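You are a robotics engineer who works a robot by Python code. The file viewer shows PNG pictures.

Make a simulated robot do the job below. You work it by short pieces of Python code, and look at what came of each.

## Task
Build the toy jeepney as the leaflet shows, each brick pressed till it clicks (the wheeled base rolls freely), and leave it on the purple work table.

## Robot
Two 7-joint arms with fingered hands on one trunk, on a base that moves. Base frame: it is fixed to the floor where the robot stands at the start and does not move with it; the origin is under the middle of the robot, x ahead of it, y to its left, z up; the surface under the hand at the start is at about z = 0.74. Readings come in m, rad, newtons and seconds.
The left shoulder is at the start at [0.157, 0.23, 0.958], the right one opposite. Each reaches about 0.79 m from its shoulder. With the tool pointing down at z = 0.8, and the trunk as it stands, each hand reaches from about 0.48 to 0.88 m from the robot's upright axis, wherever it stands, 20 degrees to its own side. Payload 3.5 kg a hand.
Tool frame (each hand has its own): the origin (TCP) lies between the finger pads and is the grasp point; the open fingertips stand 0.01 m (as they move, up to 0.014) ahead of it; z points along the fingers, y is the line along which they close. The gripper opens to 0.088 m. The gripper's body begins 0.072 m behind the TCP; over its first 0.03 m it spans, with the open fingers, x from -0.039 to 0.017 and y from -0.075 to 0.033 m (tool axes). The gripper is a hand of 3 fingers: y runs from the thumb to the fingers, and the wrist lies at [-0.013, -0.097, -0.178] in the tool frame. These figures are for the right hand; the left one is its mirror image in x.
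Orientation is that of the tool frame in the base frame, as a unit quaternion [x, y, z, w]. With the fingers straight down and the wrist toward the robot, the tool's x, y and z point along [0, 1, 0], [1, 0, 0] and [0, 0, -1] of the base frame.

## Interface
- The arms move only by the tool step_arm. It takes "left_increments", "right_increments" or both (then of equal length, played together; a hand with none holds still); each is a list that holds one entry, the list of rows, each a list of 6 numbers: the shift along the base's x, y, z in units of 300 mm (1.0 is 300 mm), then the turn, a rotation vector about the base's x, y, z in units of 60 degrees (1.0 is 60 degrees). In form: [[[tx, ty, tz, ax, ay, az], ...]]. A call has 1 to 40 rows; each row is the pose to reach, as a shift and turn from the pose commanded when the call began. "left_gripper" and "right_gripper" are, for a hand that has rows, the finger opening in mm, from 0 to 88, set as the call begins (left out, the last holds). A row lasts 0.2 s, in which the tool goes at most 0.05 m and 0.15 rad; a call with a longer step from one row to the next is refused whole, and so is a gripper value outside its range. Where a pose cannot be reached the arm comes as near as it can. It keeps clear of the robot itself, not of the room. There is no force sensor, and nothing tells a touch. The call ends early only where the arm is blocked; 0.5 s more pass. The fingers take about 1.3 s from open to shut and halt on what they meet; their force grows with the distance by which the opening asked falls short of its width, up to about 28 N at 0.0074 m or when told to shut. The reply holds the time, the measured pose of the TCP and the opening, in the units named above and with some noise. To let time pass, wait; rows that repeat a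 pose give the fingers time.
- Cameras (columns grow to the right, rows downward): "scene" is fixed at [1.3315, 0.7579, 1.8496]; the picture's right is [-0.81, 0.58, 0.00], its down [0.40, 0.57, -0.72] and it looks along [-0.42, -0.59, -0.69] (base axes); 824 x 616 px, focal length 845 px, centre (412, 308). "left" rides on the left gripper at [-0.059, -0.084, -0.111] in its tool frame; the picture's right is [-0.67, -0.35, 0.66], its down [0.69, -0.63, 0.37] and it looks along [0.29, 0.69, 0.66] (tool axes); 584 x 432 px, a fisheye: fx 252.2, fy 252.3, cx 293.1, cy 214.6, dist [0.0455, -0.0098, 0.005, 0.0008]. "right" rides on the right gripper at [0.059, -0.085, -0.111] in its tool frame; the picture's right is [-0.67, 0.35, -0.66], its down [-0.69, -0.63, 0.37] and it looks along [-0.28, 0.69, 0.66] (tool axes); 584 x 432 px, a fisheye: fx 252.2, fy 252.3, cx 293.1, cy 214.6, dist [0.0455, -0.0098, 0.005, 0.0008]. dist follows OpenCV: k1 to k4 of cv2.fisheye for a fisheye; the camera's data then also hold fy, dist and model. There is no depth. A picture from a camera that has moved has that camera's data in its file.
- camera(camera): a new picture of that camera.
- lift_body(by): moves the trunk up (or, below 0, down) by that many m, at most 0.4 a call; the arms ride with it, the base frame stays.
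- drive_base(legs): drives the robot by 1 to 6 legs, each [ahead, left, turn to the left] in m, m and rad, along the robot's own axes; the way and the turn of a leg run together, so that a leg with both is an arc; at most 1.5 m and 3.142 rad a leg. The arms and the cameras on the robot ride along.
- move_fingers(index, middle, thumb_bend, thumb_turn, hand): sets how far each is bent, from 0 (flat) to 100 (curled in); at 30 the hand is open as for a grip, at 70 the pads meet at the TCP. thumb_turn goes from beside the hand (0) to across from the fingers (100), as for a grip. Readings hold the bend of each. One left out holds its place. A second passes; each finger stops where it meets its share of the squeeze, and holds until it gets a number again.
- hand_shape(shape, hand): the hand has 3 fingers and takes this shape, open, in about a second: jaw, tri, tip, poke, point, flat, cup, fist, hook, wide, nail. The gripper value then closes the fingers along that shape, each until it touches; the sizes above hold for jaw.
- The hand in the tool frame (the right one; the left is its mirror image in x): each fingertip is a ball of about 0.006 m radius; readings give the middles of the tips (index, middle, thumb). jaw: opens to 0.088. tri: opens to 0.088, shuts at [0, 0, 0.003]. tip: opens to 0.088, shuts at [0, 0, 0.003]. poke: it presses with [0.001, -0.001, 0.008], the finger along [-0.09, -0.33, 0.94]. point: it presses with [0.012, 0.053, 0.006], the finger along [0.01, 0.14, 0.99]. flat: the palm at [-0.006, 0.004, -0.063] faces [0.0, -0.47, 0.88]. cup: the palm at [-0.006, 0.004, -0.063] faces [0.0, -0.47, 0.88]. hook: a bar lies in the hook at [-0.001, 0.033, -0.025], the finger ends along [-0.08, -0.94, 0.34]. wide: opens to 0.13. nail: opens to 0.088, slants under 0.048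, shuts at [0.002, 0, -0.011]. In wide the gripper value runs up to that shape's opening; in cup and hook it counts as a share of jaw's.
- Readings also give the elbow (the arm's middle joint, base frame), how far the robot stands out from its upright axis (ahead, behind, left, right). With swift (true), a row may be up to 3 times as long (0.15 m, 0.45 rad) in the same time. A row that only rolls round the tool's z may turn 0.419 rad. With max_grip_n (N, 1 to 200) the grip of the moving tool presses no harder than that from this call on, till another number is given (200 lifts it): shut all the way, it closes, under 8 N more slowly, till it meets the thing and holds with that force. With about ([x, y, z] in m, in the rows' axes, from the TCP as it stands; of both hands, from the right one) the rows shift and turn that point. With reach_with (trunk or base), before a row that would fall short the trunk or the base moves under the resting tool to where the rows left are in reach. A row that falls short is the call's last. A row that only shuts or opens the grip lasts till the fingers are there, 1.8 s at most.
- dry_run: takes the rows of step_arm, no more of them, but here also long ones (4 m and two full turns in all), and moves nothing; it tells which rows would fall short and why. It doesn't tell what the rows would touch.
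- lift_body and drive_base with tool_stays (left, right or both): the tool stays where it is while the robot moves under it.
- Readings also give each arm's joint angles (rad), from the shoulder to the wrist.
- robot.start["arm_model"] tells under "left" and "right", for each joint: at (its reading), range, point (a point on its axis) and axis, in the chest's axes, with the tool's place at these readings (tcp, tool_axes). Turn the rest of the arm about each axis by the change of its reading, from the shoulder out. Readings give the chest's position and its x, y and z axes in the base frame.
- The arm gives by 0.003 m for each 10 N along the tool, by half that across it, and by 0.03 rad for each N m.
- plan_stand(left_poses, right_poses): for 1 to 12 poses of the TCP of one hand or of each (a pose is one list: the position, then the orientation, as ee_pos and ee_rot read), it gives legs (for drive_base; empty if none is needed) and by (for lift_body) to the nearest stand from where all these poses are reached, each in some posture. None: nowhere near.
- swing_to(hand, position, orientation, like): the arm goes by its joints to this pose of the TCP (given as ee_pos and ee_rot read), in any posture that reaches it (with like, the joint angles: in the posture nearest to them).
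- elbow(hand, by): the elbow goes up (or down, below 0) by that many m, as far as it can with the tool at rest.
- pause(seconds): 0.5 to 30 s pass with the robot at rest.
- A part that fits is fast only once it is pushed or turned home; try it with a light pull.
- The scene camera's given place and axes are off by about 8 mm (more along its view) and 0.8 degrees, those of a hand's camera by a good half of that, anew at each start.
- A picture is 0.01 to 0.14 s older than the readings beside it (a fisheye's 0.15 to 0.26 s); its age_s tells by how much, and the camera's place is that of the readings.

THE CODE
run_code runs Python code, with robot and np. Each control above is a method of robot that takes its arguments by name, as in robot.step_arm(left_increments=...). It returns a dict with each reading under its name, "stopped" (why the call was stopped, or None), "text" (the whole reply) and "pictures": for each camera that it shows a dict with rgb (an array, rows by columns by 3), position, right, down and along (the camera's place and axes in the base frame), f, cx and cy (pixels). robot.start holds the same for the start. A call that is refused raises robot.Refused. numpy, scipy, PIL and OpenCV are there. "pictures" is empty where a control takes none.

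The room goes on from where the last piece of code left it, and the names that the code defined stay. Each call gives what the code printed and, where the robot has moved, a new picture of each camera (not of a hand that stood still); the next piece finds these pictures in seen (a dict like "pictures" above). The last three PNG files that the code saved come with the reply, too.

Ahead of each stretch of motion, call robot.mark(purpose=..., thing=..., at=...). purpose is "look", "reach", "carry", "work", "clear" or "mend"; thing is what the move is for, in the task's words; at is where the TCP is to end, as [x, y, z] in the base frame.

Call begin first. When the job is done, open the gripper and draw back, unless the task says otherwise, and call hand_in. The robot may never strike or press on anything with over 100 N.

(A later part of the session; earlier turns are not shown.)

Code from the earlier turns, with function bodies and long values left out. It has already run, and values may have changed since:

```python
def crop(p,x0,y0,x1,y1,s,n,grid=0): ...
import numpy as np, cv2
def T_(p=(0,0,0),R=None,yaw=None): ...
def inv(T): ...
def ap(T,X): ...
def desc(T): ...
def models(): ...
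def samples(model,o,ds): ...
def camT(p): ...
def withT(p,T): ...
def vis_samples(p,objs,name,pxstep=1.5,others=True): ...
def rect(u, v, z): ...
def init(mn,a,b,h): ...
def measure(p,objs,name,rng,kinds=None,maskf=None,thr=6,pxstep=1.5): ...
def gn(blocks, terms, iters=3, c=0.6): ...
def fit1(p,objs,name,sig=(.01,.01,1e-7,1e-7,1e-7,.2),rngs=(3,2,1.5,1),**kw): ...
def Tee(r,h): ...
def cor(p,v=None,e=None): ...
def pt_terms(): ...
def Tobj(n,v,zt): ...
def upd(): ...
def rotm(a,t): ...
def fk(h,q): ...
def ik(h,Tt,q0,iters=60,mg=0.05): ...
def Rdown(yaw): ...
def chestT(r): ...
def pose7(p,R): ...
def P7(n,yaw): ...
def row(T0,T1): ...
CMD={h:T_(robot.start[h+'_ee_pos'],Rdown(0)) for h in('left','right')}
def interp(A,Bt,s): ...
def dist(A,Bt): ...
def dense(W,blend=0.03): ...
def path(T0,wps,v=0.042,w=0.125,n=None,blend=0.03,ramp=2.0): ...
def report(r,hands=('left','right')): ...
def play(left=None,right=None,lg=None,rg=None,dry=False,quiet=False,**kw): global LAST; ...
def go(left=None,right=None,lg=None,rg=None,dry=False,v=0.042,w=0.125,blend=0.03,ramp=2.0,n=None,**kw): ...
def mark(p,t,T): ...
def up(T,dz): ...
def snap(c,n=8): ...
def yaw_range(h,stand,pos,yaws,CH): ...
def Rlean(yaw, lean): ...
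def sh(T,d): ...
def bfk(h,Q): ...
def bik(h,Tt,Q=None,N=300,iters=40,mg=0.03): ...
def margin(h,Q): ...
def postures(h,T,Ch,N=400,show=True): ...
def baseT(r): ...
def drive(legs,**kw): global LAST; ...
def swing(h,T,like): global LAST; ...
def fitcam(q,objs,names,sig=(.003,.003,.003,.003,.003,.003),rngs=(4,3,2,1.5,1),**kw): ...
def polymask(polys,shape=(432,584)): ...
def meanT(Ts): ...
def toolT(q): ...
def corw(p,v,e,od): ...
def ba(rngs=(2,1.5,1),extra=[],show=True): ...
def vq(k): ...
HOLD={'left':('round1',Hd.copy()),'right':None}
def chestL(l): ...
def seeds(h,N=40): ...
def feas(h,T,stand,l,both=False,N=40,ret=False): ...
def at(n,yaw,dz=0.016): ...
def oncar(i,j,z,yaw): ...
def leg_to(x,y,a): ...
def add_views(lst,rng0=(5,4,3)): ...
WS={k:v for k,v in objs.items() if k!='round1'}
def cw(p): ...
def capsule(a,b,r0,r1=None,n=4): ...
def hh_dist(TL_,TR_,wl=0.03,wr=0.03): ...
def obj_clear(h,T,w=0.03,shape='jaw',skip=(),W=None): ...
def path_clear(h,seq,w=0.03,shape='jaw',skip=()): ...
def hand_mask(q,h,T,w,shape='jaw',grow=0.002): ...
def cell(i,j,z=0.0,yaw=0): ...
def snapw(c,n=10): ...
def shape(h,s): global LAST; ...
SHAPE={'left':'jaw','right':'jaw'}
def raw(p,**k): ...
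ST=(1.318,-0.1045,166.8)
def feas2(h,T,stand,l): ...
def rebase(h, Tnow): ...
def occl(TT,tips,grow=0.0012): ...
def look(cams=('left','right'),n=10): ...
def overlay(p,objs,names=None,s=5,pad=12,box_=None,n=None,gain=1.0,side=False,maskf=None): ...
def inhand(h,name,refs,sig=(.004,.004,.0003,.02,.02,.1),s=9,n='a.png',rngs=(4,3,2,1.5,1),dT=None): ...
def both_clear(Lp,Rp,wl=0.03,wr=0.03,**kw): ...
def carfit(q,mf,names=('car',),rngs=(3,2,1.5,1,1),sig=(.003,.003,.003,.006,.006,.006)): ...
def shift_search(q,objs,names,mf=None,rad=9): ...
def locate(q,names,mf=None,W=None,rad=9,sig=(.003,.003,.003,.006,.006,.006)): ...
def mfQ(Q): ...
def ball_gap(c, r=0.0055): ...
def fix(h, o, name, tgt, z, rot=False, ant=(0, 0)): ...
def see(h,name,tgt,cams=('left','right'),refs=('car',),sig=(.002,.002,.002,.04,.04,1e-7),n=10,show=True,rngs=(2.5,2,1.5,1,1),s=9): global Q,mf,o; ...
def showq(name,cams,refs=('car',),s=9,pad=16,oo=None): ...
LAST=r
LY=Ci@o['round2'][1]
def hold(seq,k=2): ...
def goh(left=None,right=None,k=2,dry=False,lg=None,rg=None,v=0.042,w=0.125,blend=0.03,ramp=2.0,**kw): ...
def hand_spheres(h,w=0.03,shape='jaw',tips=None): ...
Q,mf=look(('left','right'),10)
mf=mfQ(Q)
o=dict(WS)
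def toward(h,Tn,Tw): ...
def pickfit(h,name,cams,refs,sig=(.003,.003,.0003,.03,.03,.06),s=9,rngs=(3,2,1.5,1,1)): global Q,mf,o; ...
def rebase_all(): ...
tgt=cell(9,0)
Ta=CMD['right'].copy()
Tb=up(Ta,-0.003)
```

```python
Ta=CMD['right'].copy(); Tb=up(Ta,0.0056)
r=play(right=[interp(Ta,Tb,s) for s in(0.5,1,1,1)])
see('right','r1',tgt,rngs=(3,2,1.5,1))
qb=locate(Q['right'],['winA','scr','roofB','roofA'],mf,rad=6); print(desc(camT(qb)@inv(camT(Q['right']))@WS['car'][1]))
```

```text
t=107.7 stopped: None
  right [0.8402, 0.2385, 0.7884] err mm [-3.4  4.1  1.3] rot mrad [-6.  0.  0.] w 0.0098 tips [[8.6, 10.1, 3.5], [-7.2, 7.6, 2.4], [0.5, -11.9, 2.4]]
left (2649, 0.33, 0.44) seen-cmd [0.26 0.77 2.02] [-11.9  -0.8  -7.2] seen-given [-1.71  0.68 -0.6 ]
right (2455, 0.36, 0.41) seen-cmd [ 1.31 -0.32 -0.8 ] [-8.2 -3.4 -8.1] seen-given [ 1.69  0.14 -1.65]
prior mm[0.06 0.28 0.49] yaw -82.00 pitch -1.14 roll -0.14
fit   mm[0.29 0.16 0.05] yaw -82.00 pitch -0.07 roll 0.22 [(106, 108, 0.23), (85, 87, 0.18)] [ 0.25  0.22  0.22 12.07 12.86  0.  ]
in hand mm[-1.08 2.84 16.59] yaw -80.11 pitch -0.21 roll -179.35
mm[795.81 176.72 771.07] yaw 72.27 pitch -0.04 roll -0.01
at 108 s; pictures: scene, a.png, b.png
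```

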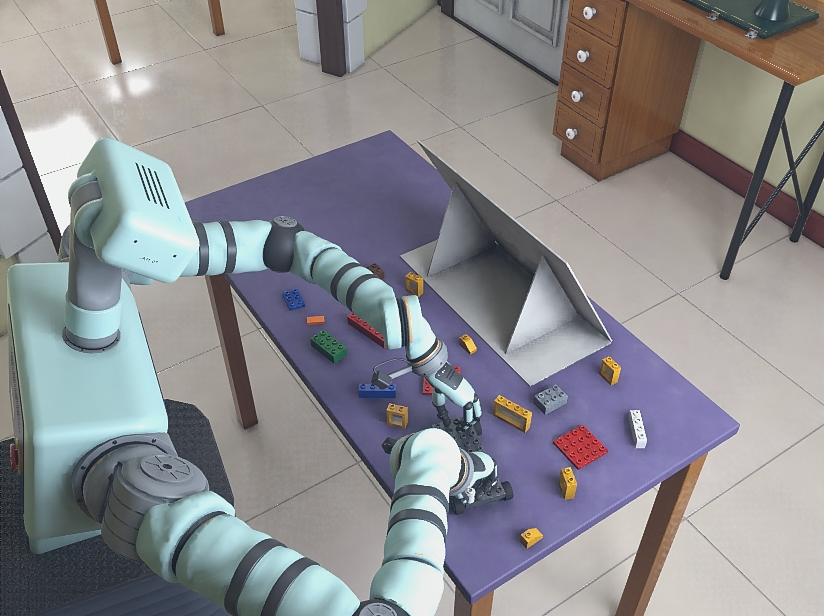

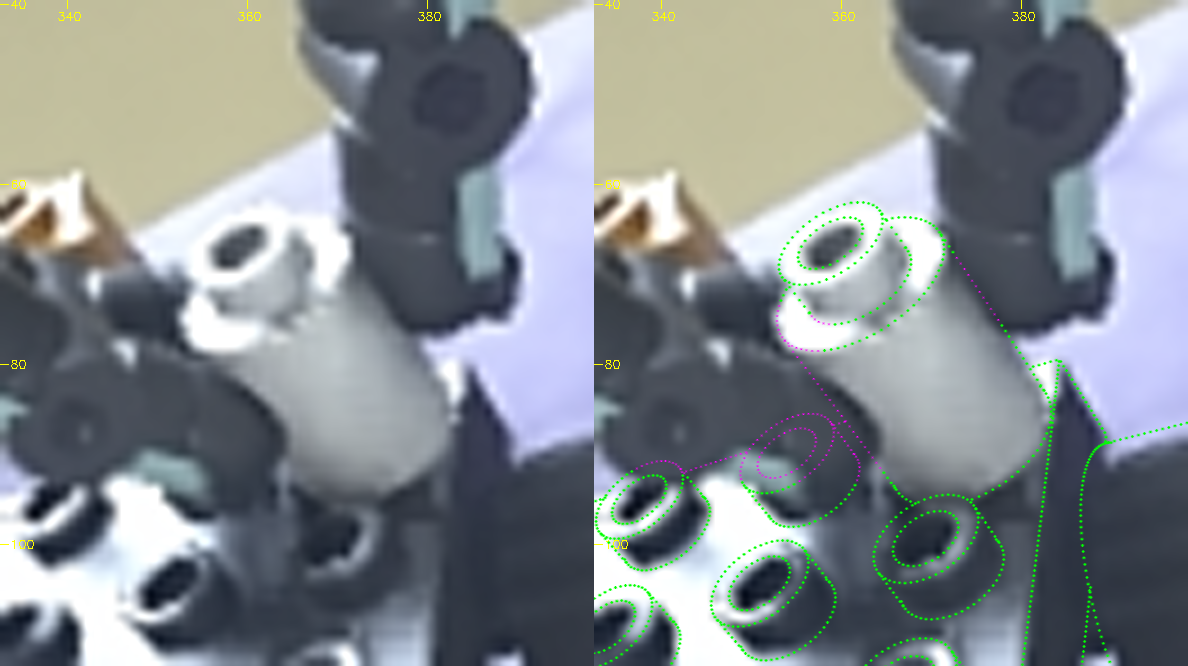

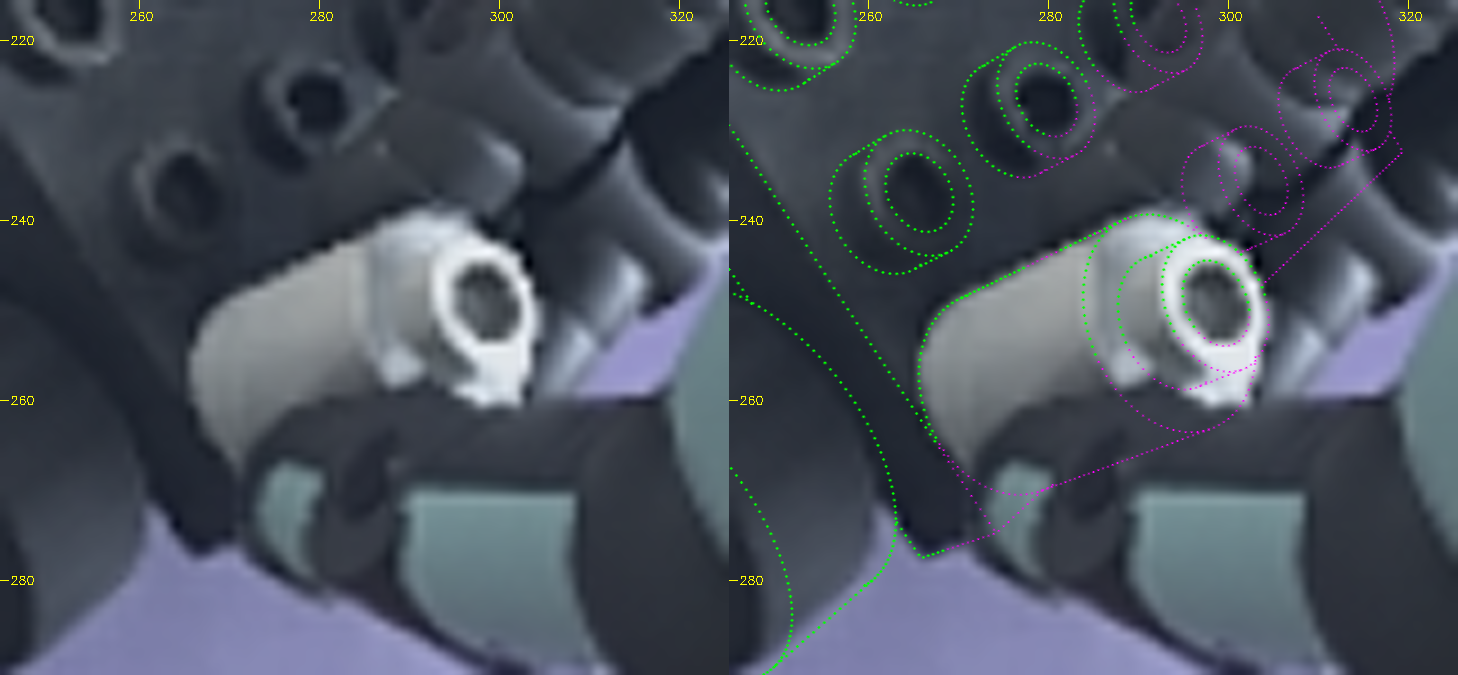

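```python
ONCAR={'r1':T_([4.5*.016,-1.5*.016,0])}
def setcar(T):
    WS['car']=('car',T)
    for n,L in ONCAR.items(): WS[n]=(WS[n][0],T@L)
setcar(WS['car'][1]); HOLD['right']=None
cy=71.65
Cw=WS['car'][1]; Lw_=Cw@LY; ctr=ap(Lw_,[0,0,0.0115])
for L0_ in(30,40):
    Tpk=T_(ctr,Rlean(cy+90,L0_))@T_([0,0,-0.0025]); Hd=inv(Tpk)@Lw_
    Re=Rlean(cy+90,L0_-105.9); Tpl=T_(cell(9,3,0.003)[:3,3]-Re@Hd[:3,3],Re); print(L0_,(Re@Hd[:3,2]).round(3))
    Tob=T_(ap(Cw,[-0.165,0.0,0.05]),Rdown(115))
    print(' hands',hh_dist(Tob,Tpk),hh_dist(Tob,Tpk@T_([0,0,-0.03])),[(round(d*1000),n) for d,n in obj_clear('right',Tpk,0.028,'tip',['round2'])[:3]],[(round(d*1000),n) for d,n in obj_clear('right',Tpl,0.028,'tip',['round2'])[:3]])
    print(' pick ',feas2('right',Tpk,ST,0.07)); print(' place',feas2('right',Tpl,ST,0.07))
    s=path(CMD['right'],[up(CMD['right'],0.05),up(Tpk,0.04),Tpk,up(Tpk,0.03),up(Tpl,0.03),Tpl],v=0.035,w=0.15,ramp=0,blend=0.005); play(right=s,dry=True)
```

```text
30 [-0.004  0.002  1.   ]
 hands 0.08626074037061518 0.07403972041122642 [(0, 'car'), (12, 'r1'), (62, 'winA')] [(4, 'car'), (10, 'r1'), (15, 'slope1')]
 pick   +  0.33 [ 2.2  0.8 -2.2  1.8 -2.5  1.5 -2.0] z1.14 -  0.67 [ 1.9  0.9 -1.8  1.8  1.4 -1.8  2.0] z1.07
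 place  +  0.90 [ 0.8  1.3 -1.0  1.6  0.3  0.4  2.1] z0.95 -  0.89 [ 1.3  1.4 -1.7  1.6 -1.9 -0.7 -1.2] z1.01
every row is in reach
40 [-0.004  0.002  1.   ]
 hands 0.061189354139058454 0.04223288004498262 [(0, 'car'), (12, 'r1'), (39, 'winA')] [(4, 'car'), (9, 'r1'), (27, 'slope1')]
 pick   +  0.34 [ 2.2  0.7 -2.2  1.8 -2.5  1.6 -2.1] z1.13 -  0.74 [ 1.9  0.8 -1.8  1.8  1.5 -2.0  2.0] z1.06
 place  +  0.81 [ 1.0  1.4 -1.2  1.7  0.5  0.3  2.0] z0.99 -  0.82 [ 0.5  1.1 -0.4  1.7  2.0 -0.5  0.5] z0.87
right hand would fall short: row 8 (row 8: the arm would meet the other arm; short by 0.009 m and 0.0 rad; another posture of the arm reaches the last pose; with reach_with the robot looks for a place from which the rows are in reach)
at 108 s; pictures: scene
```

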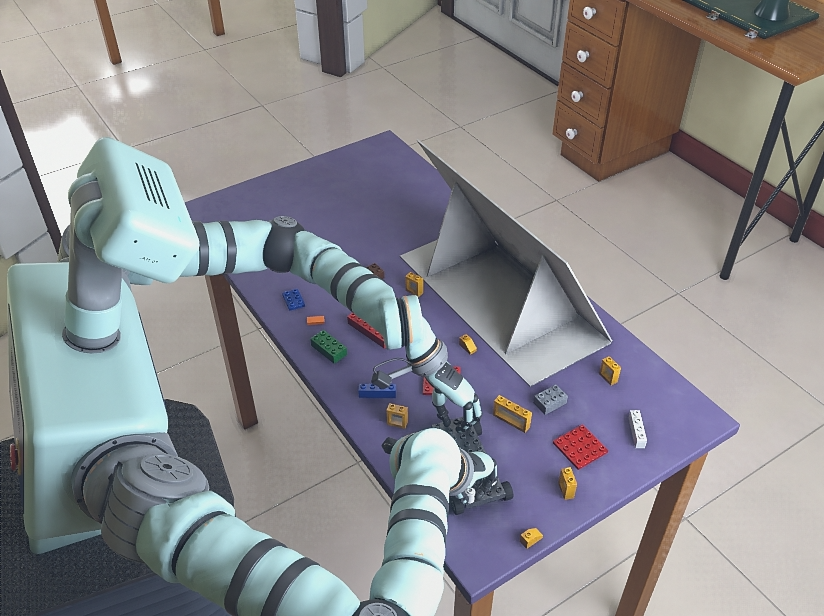

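```python
mark('clear','white round brick',up(CMD['right'],0.05))
Ta=up(CMD['right'],-0.0014)
r=play(right=[Ta],rg=30,quiet=True) if False else play(right=[Ta,Ta,Ta,Ta],rg=30)
Tob=T_(ap(Cw,[-0.15,-0.005,0.05]),Rdown(115))
r=go(left=[up(CMD['left'],0.03),Tob],right=[up(CMD['right'],0.055)],v=0.03,blend=0.02)
shape('right','tip')
L0_=35; Lw_=Cw@LY; ctr=ap(Lw_,[0,0,0.0108]); Tpk=T_(ctr+[0,0,0.0003],Rlean(cy+90,L0_))@T_([0.0008,0,-0.0025])
wp=[Tpk@T_([0,0,-0.04]),Tpk@T_([0,0,-0.024])]
mark('mend','white round brick',Tpk)
go(right=wp,dry=True); print(path_clear('right',wp,0.04,'tip'))
r=goh(right=wp,rg=30,v=0.03,blend=0.015); print(r['right_joint angles'])
Q,mf=look(('left','right'),10)
for c in Q: Q[c]=locate(Q[c],['car','r1'],mf); print(c,Q[c]['fit'],((toolT(Q[c])[:3,3]-CMD[c][:3,3])*1000).round(2))
mf=mfQ(Q); o=dict(WS); o['round2']=('round',Lw_); b,st=fit1([Q['left'],Q['right']],o,'round2',sig=(.002,.002,.002,.1,.1,1e-7),rngs=(3,2,1.5,1),maskf=mf); print(st,(inv(Cw)@o['round2'][1]).round(4))
showq('round2',('left','right'),s=7,pad=35)
```

```text
t=109.1 stopped: None
  right [0.8412, 0.2381, 0.7866] err mm [-2.4  3.7  0.9] rot mrad [-7. -1.  0.] w 0.0297 tips [[8.2, 20.7, 3.6], [-7.3, 19.6, 3.3], [0.3, -21.0, 1.6]]
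t=110.7 stopped: None
  left [0.7545, 0.0321, 0.8204] err mm [0.2 2.1 0.7] rot mrad [0. 0. 3.] w 0.0109 tips [[-5.2, 11.4, 2.7], [8.5, 11.5, 3.0], [-0.6, -11.9, 2.2]]
  right [0.8402, 0.2379, 0.8412] err mm [-3.4  3.5  0.5] rot mrad [-7. -1.  0.] w 0.0304 tips [[8.2, 20.7, 3.6], [-7.1, 21.4, 2.8], [0.8, -21.2, 2.1]]
every row is in reach
[('round2', 21), ('car', 23), ('r1', 26)]
t=114.7 stopped: None
  right [0.7881, 0.2174, 0.8021] err mm [-4.4  4.5  0.5] rot mrad [-5.  5.  4.] w 0.0309 tips [[0.2, 21.1, 2.6], [-7.9, -2.9, -40.4], [0.0, -21.7, 1.4]]
[1.977, 0.833, -1.862, 1.817, -2.779, 1.874, -2.318]
left (1352, 0.31, 0.4) [-0.86 -0.34 -0.87]
right (4089, 0.35, 0.5) [-0.1  -0.42 -2.94]
[(19, 19, 0.62), (108, 112, 0.33)] [[-0.2794 -0.0272 -0.9598  0.0618]
 [ 0.011   0.9994 -0.0316  0.0165]
 [ 0.9601 -0.0194 -0.2789  0.0134]
 [ 0.      0.      0.      1.    ]]
at 115 s; pictures: scene, right, left, a.png, b.png
```

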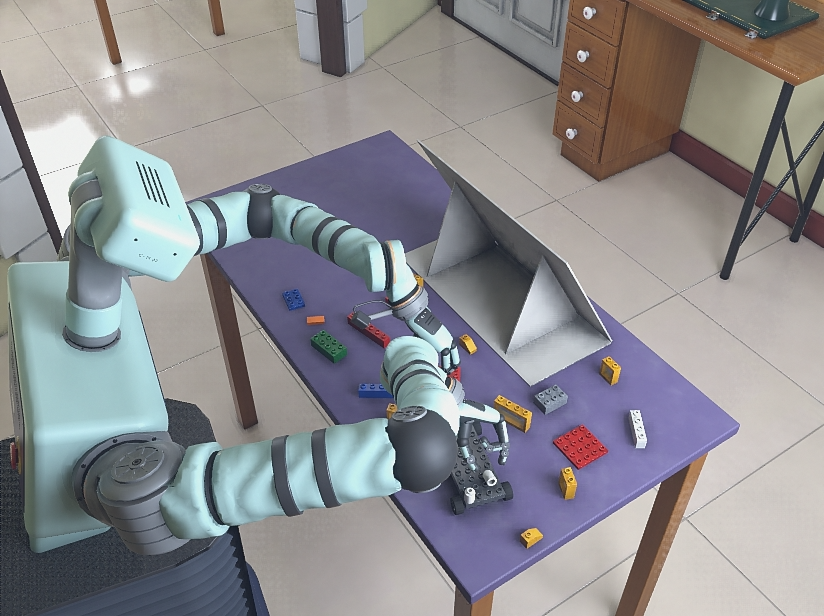

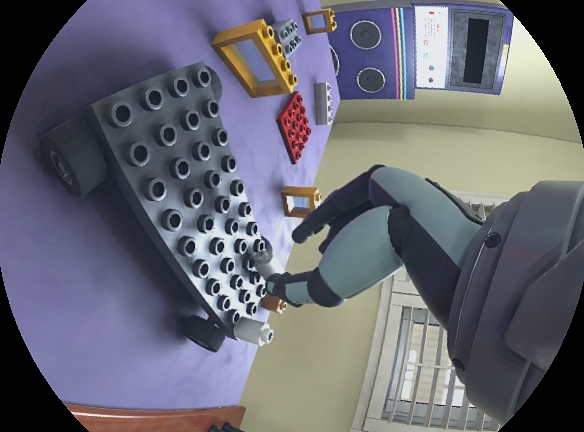

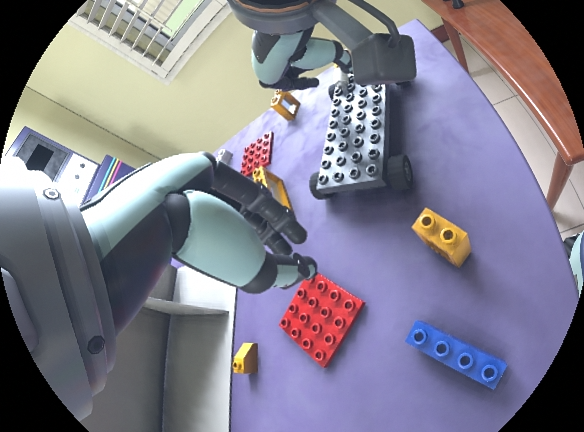

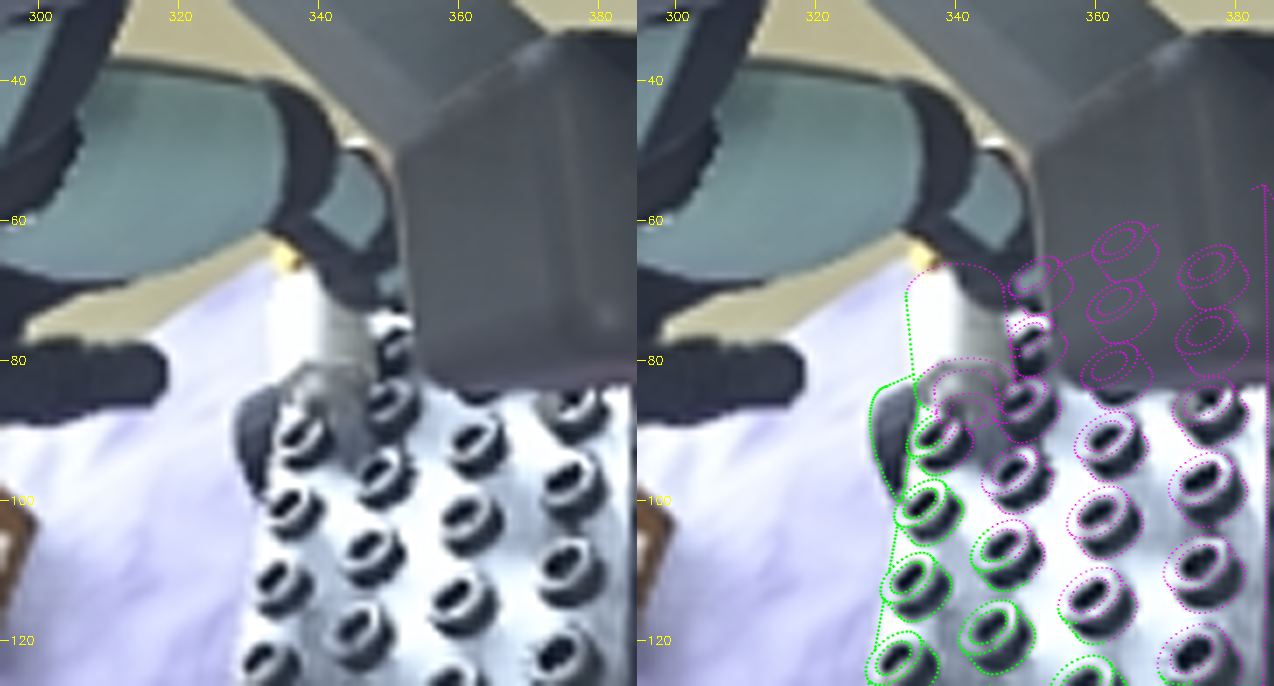

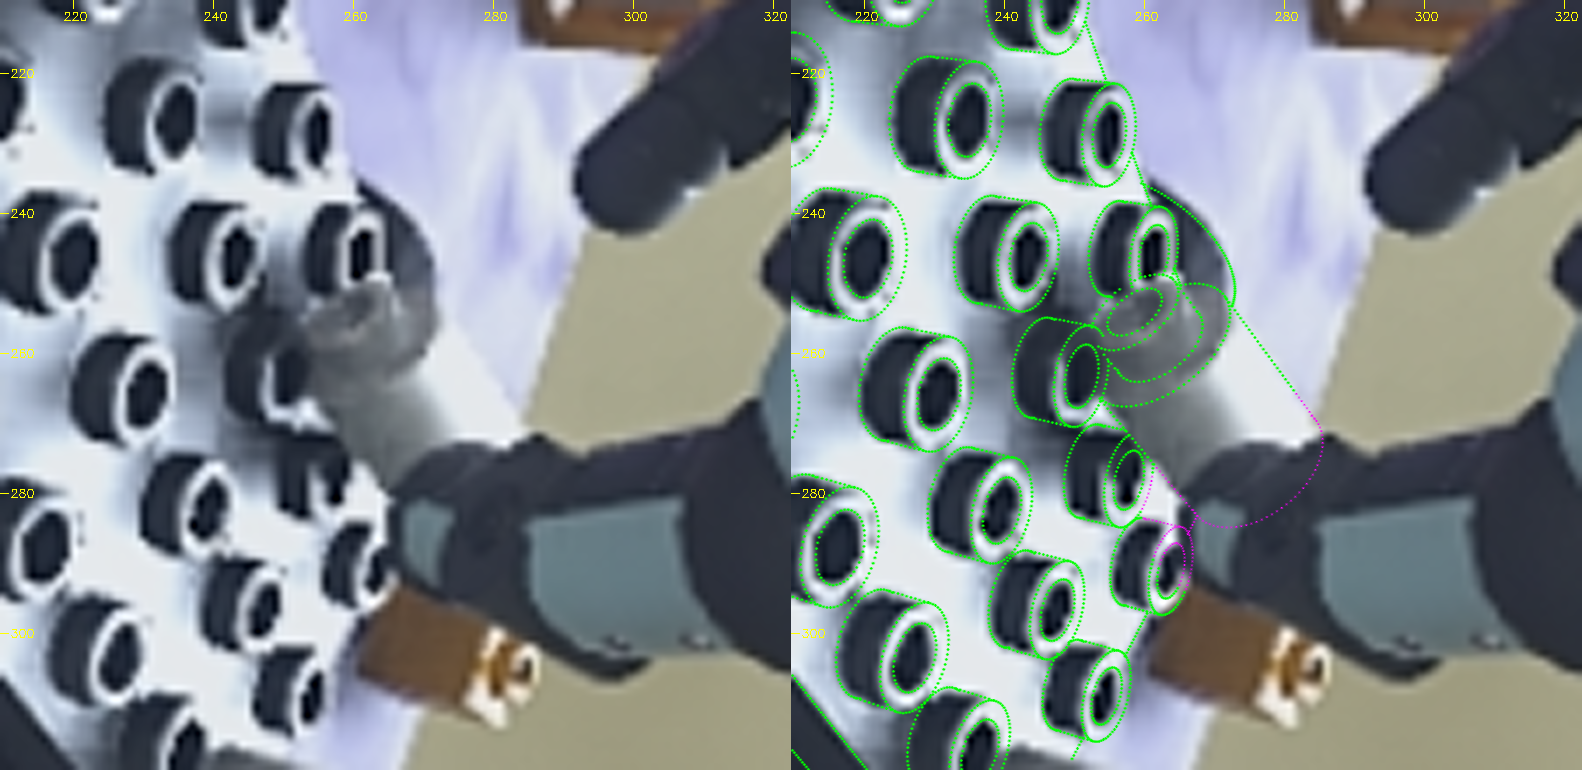

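```python
import inspect
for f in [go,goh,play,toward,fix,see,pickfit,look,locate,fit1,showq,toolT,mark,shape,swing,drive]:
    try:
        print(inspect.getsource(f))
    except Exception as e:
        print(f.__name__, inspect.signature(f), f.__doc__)
print(desc(Tpk)); print({h:desc(CMD[h]) for h in CMD}); print(HOLD.keys(), SHAPE)
print(WS.keys())
```

```text
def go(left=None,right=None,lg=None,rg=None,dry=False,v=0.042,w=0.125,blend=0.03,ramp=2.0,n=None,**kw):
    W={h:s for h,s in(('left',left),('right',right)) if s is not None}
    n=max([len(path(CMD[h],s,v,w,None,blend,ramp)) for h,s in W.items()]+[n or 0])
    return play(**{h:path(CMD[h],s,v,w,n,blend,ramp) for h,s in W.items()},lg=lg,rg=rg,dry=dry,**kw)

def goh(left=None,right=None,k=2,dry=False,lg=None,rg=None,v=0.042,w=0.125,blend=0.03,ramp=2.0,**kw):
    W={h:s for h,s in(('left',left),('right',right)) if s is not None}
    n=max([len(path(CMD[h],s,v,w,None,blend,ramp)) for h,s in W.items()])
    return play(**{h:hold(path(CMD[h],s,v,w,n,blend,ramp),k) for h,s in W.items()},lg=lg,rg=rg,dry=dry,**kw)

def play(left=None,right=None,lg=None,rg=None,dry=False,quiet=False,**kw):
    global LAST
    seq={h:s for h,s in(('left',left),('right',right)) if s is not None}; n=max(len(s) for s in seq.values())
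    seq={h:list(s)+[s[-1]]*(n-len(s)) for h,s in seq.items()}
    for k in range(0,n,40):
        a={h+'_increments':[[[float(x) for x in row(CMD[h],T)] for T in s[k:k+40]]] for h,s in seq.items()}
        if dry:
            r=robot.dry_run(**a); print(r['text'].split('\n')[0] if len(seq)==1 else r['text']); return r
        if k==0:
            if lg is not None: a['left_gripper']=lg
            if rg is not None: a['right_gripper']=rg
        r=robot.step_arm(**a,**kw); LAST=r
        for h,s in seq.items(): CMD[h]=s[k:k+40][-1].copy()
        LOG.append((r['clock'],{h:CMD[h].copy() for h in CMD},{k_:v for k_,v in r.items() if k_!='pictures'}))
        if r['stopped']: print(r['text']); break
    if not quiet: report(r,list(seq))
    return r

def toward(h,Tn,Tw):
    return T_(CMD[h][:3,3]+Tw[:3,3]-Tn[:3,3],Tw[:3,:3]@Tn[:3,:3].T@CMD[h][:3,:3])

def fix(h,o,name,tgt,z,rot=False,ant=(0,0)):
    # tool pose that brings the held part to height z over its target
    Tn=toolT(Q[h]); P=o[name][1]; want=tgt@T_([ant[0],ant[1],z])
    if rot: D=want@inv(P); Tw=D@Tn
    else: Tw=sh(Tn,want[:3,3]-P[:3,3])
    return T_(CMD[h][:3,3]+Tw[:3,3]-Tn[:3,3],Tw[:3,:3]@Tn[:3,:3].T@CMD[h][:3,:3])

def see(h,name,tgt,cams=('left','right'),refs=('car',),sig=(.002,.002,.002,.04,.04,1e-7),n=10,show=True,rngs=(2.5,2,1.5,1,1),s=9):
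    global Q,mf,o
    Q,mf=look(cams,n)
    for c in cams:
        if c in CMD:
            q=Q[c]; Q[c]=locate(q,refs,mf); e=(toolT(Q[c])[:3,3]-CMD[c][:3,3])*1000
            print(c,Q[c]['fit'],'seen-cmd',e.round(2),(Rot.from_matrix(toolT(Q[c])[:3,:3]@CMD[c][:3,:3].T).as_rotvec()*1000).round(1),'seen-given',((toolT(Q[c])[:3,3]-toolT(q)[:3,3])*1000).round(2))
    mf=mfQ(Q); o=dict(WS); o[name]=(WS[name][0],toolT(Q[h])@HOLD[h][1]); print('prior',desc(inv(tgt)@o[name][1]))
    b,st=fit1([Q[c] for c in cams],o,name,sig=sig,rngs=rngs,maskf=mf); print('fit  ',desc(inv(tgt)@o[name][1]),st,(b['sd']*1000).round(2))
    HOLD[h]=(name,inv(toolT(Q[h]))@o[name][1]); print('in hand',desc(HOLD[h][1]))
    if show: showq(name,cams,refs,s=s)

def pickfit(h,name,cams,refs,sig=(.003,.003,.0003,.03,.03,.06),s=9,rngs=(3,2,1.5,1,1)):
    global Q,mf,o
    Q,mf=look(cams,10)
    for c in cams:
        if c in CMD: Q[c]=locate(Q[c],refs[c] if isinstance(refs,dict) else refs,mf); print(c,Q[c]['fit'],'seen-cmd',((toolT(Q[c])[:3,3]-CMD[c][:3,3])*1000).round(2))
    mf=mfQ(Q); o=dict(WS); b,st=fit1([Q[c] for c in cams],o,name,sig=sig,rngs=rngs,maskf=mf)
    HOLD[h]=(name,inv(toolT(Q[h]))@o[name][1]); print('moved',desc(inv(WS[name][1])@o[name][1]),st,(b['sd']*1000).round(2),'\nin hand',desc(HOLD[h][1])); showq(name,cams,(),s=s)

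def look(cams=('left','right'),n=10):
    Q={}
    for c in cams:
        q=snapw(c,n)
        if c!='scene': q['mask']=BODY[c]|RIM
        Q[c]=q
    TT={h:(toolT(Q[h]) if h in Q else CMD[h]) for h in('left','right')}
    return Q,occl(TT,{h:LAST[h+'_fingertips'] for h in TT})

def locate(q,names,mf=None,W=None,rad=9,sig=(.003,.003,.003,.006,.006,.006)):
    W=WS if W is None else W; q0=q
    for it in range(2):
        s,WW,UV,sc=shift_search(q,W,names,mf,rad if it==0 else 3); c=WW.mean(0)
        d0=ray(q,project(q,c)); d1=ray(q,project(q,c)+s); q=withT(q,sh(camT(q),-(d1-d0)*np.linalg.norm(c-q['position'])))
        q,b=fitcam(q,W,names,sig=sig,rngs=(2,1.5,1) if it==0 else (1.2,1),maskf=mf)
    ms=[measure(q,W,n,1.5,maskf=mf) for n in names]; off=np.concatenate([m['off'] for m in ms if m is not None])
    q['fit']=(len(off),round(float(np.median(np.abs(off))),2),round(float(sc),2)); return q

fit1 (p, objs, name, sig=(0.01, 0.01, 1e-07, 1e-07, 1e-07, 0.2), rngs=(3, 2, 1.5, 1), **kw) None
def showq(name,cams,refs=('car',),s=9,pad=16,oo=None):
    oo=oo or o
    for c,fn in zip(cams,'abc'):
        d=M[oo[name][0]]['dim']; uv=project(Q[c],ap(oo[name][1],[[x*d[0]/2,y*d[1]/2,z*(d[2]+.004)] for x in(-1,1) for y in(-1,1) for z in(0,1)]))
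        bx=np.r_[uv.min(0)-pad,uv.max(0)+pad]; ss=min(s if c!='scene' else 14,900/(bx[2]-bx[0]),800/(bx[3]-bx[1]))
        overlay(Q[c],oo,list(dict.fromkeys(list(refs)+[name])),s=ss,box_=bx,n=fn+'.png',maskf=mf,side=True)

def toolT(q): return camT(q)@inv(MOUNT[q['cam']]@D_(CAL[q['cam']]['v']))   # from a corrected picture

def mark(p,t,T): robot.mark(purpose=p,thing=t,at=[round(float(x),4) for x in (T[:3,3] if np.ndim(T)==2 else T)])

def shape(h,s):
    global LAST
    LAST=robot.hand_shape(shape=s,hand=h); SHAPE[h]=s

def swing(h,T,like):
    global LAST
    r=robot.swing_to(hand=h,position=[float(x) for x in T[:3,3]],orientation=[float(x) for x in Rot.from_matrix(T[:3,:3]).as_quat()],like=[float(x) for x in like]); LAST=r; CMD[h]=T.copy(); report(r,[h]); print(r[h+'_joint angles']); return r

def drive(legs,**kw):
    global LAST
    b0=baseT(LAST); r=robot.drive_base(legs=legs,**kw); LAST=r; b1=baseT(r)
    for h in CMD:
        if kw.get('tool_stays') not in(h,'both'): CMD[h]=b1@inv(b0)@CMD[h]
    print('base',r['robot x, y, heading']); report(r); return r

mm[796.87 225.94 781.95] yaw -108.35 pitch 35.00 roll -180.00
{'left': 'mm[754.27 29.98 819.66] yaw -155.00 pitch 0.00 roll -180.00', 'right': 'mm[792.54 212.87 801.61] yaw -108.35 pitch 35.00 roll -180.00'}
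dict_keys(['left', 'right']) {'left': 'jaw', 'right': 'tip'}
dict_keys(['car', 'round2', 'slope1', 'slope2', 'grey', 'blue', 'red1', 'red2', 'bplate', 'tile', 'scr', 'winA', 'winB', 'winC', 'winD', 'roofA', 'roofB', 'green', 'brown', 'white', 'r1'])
at 115 s; pictures: none, as the robot has not moved
```

```python
Q,mf=look(('left','right'),10)
for c in Q: 
    Q[c]=locate(Q[c],('car',),mf); print(c,Q[c]['fit'],((toolT(Q[c])[:3,3]-CMD[c][:3,3])*1000).round(2))
print(desc(WS['round2'][1]), desc(inv(WS['car'][1])@WS['round2'][1]))
o=dict(WS); mf=mfQ(Q)
showq('round2',('left','right'),('car',),s=7,pad=40)
from PIL import Image
Image.fromarray(robot.camera(camera='scene')['pictures']['scene']['rgb']).save('c.png')
print(LAST['right_fingertips'])
```

```text
left (1353, 0.32, 0.4) [-0.87 -0.35 -0.82]
right (3923, 0.36, 0.5) [-0.08 -0.42 -2.92]
mm[800.84 237.77 783.01] yaw -110.68 pitch -74.11 roll -177.98 mm[61.88 16.22 13.36] yaw 177.68 pitch -74.11 roll -177.98
[[0.0002, 0.0211, 0.0026], [-0.0079, -0.0029, -0.0404], [0.0, -0.0217, 0.0014]]
at 115 s; pictures: a.png, b.png, c.png
```

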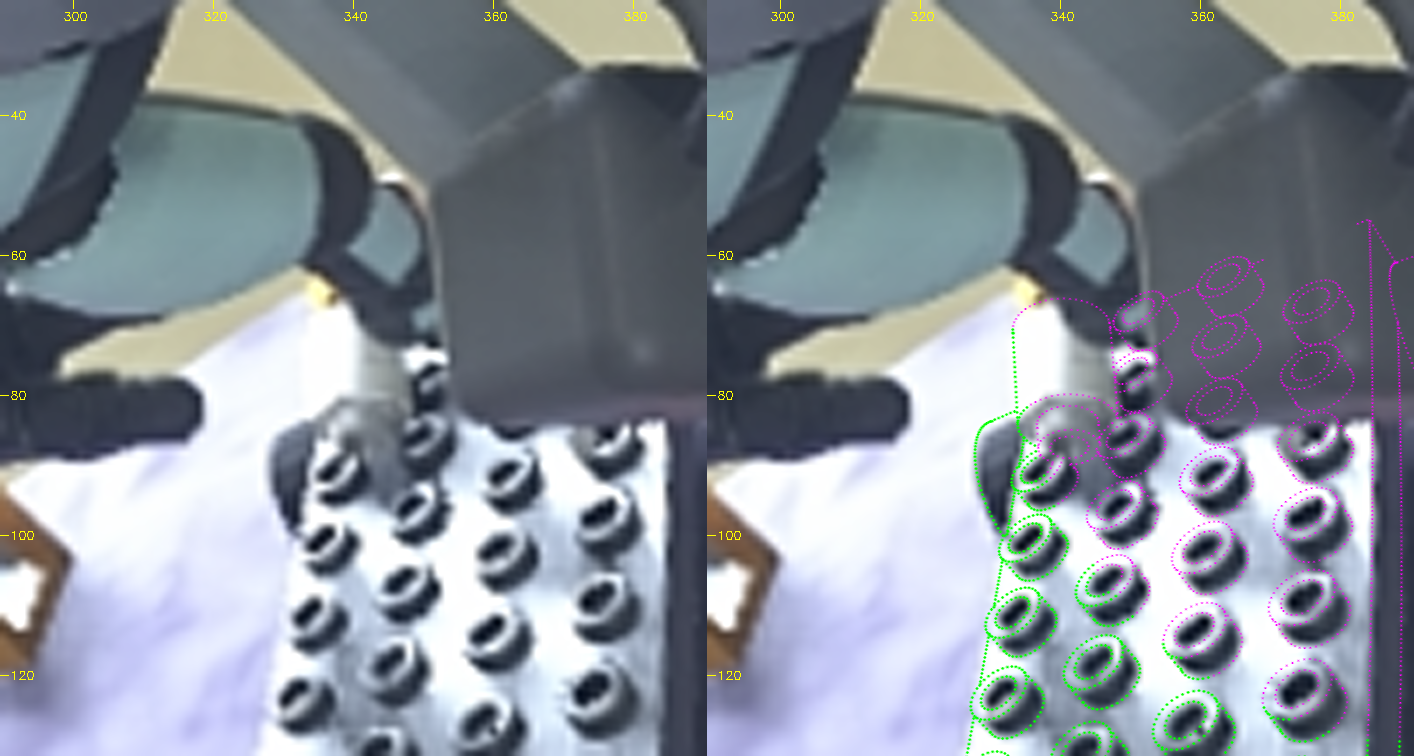

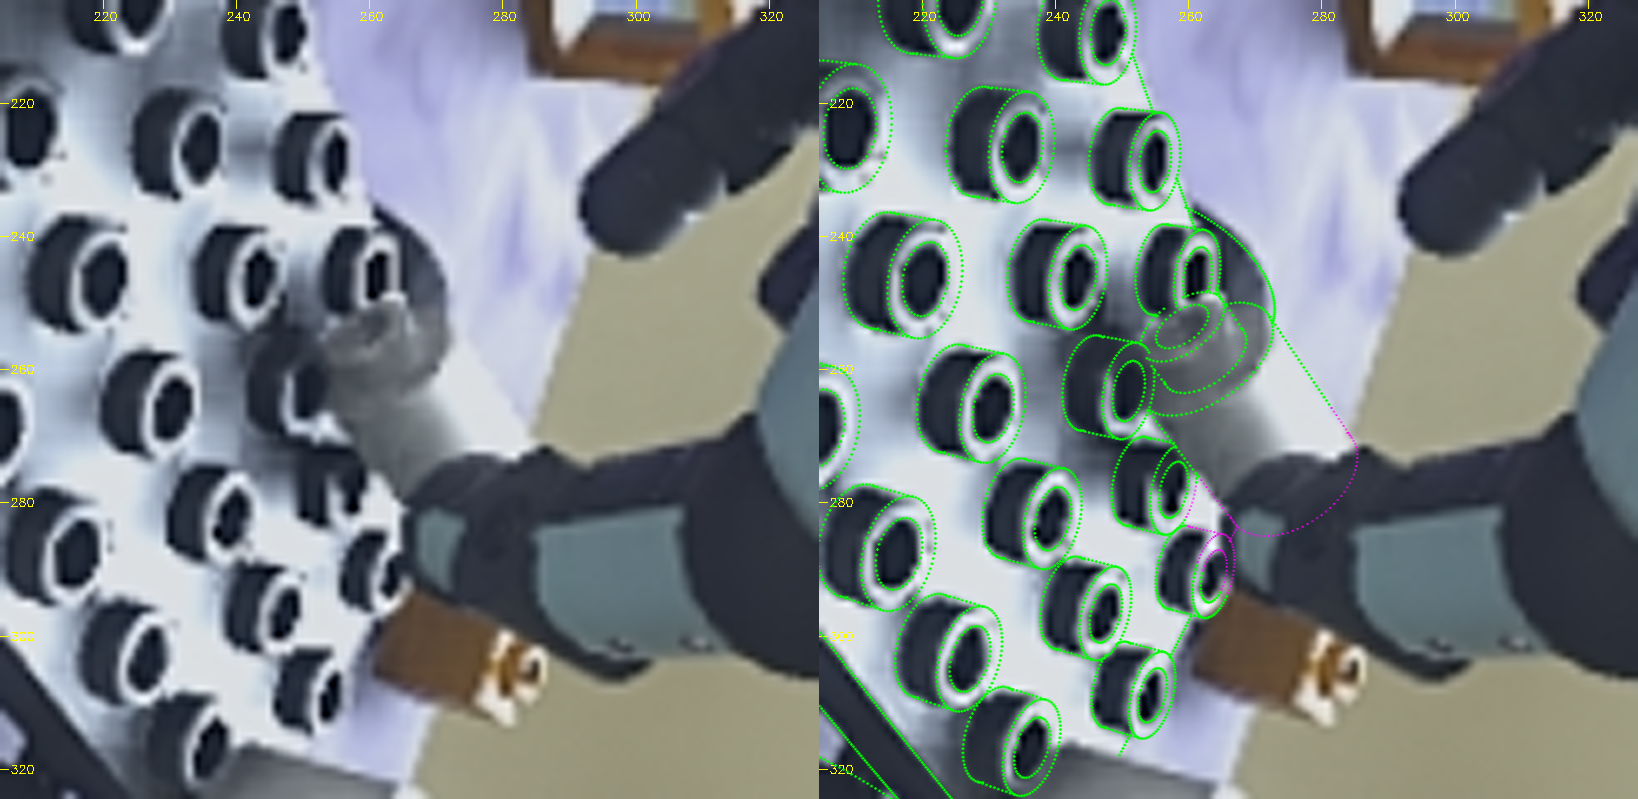

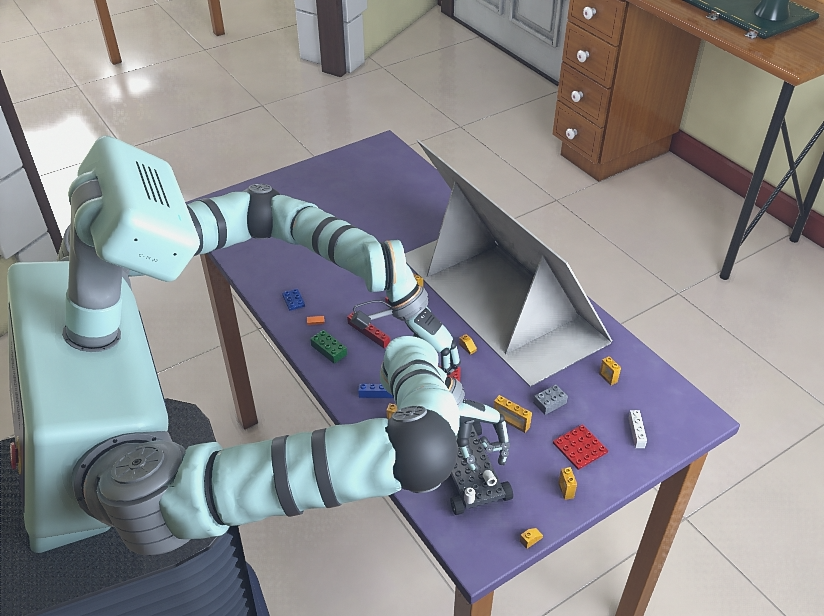

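```python
Tc=toward('right',toolT(Q['right']),Tpk)
print(desc(Tc), desc(inv(Tpk)@WS['round2'][1]))
mark('mend','white round brick that fell on the base',Tpk)
r=goh(right=[Tc],v=0.012)
Q,mf=look(('left','right'),10)
for c in Q: 
    Q[c]=locate(Q[c],('car',),mf); print(c,Q[c]['fit'],((toolT(Q[c])[:3,3]-CMD[c][:3,3])*1000).round(2))
print('tool vs Tpk',desc(inv(Tpk)@toolT(Q['right'])))
o=dict(WS); mf=mfQ(Q)
showq('round2',('left','right'),('car',),s=7,pad=40)
```

```text
mm[796.95 226.36 784.87] yaw -108.00 pitch 35.36 roll -179.83 mm[-10.83 -0.04 6.28] yaw 178.06 pitch 70.86 roll 177.94
t=116.1 stopped: None
  right [0.7934, 0.23, 0.786] err mm [-3.6  3.6  1.1] rot mrad [-6.  2.  2.] w 0.031 tips [[0.2, 21.1, 2.6], [-7.9, -2.9, -40.4], [-0.9, -21.1, 1.9]]
left (1558, 0.35, 0.39) [-1.15 -0.99 -0.95]
right (4255, 0.4, 0.49) [-0.33 -1.31 -1.83]
tool vs Tpk mm[0.12 -0.04 -1.42] yaw 0.13 pitch -0.13 roll 0.17
at 116 s; pictures: scene, right, a.png, b.png
```

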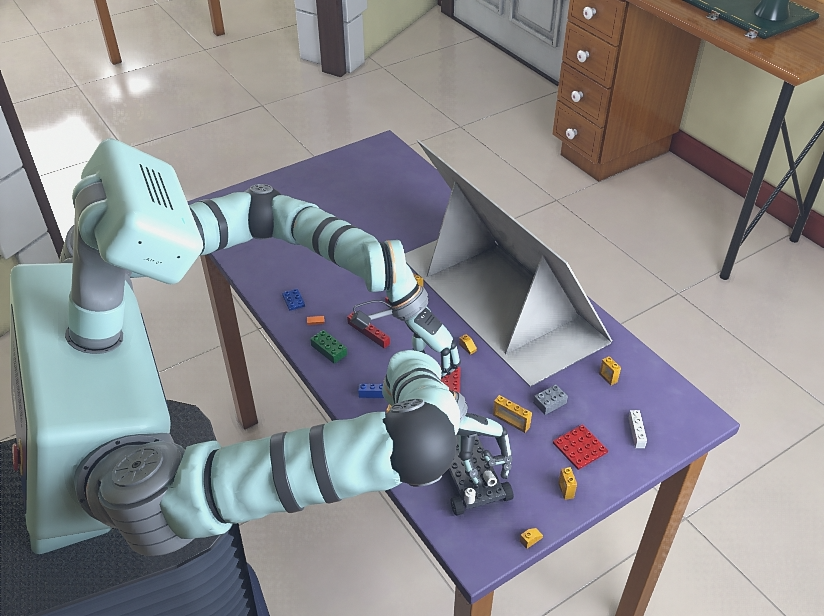

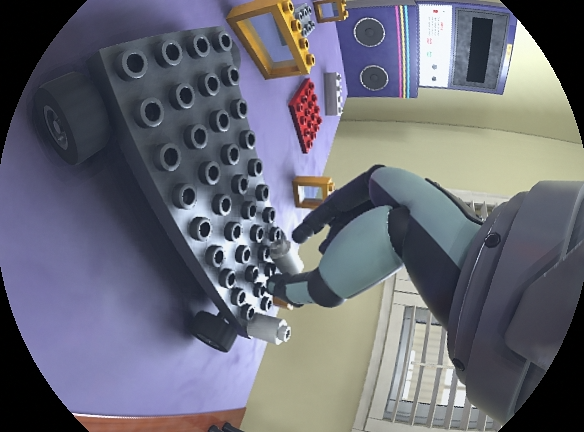

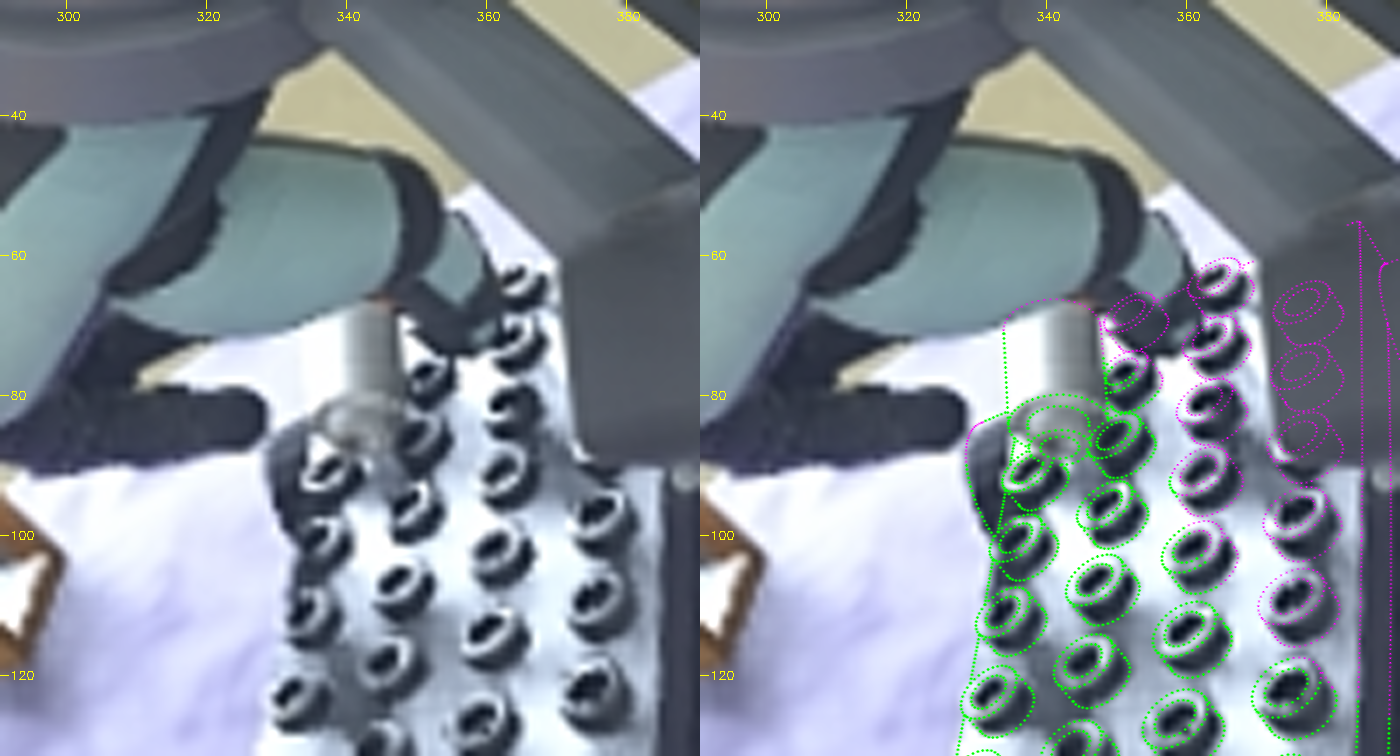

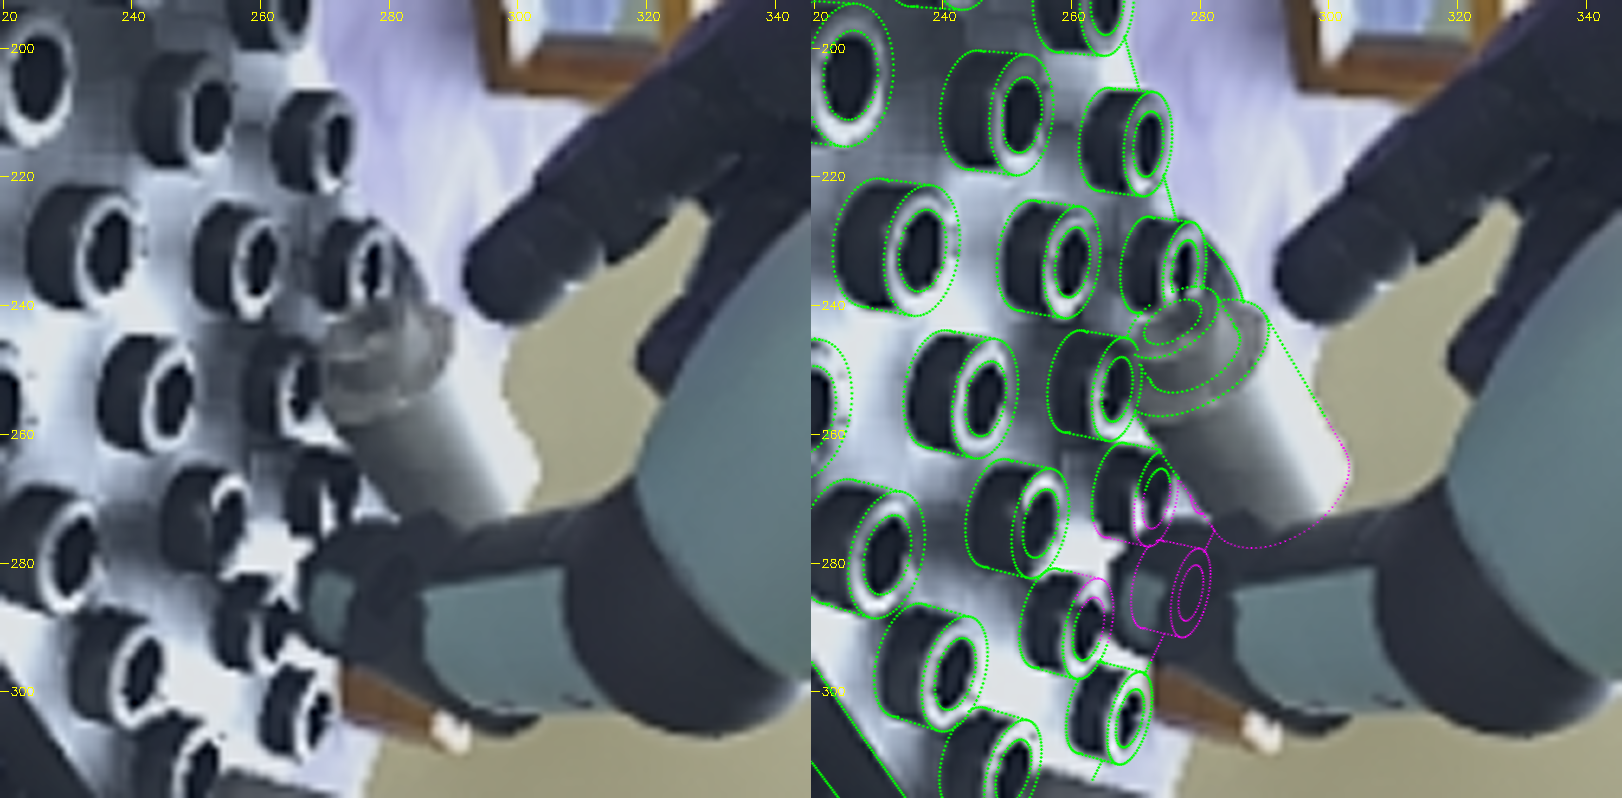

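```python
Tn=toolT(Q['right']); C=inv(WS['car'][1])
tips=np.array(LAST['right_fingertips'])
print((ap(C@Tn,tips)*1000).round(1))
print('shut approx',(ap(C@Tn,[[0,.0135,.003],[0,-.0135,.003],[0,0,.003]])*1000).round(1))
R=C@WS['round2'][1]
print('axis pts',(ap(R,[[0,0,z] for z in (0,.005,.0096,.0108,.0192)])*1000).round(1))
print(r['text'])
crop(Q['right'],(230,200,350,330),s=7,n='a.png') if False else None
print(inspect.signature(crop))
```

```text
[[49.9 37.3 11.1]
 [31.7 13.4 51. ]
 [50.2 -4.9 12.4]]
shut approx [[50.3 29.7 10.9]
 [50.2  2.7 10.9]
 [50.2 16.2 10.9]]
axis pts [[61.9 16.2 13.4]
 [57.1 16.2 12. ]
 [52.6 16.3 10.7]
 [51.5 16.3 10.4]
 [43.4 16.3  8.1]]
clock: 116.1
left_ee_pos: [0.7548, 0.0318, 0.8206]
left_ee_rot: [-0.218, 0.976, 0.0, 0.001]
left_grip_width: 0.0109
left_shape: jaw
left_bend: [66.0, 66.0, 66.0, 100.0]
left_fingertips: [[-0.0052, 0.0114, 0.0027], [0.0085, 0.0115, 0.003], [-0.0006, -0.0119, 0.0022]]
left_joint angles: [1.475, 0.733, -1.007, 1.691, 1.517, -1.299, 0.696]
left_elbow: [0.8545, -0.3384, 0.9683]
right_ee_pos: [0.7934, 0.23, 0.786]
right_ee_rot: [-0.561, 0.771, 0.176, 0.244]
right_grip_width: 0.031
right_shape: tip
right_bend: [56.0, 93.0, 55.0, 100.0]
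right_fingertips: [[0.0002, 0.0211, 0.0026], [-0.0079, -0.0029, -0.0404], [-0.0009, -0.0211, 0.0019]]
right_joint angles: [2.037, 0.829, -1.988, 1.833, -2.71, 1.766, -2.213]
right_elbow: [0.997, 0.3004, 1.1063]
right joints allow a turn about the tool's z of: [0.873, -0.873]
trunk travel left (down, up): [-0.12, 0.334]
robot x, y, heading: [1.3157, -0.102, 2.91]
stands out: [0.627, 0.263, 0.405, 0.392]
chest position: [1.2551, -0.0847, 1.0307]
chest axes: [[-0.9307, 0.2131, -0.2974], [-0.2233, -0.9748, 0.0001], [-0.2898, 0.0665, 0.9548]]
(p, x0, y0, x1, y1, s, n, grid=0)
at 116 s; pictures: none, as the robot has not moved
```

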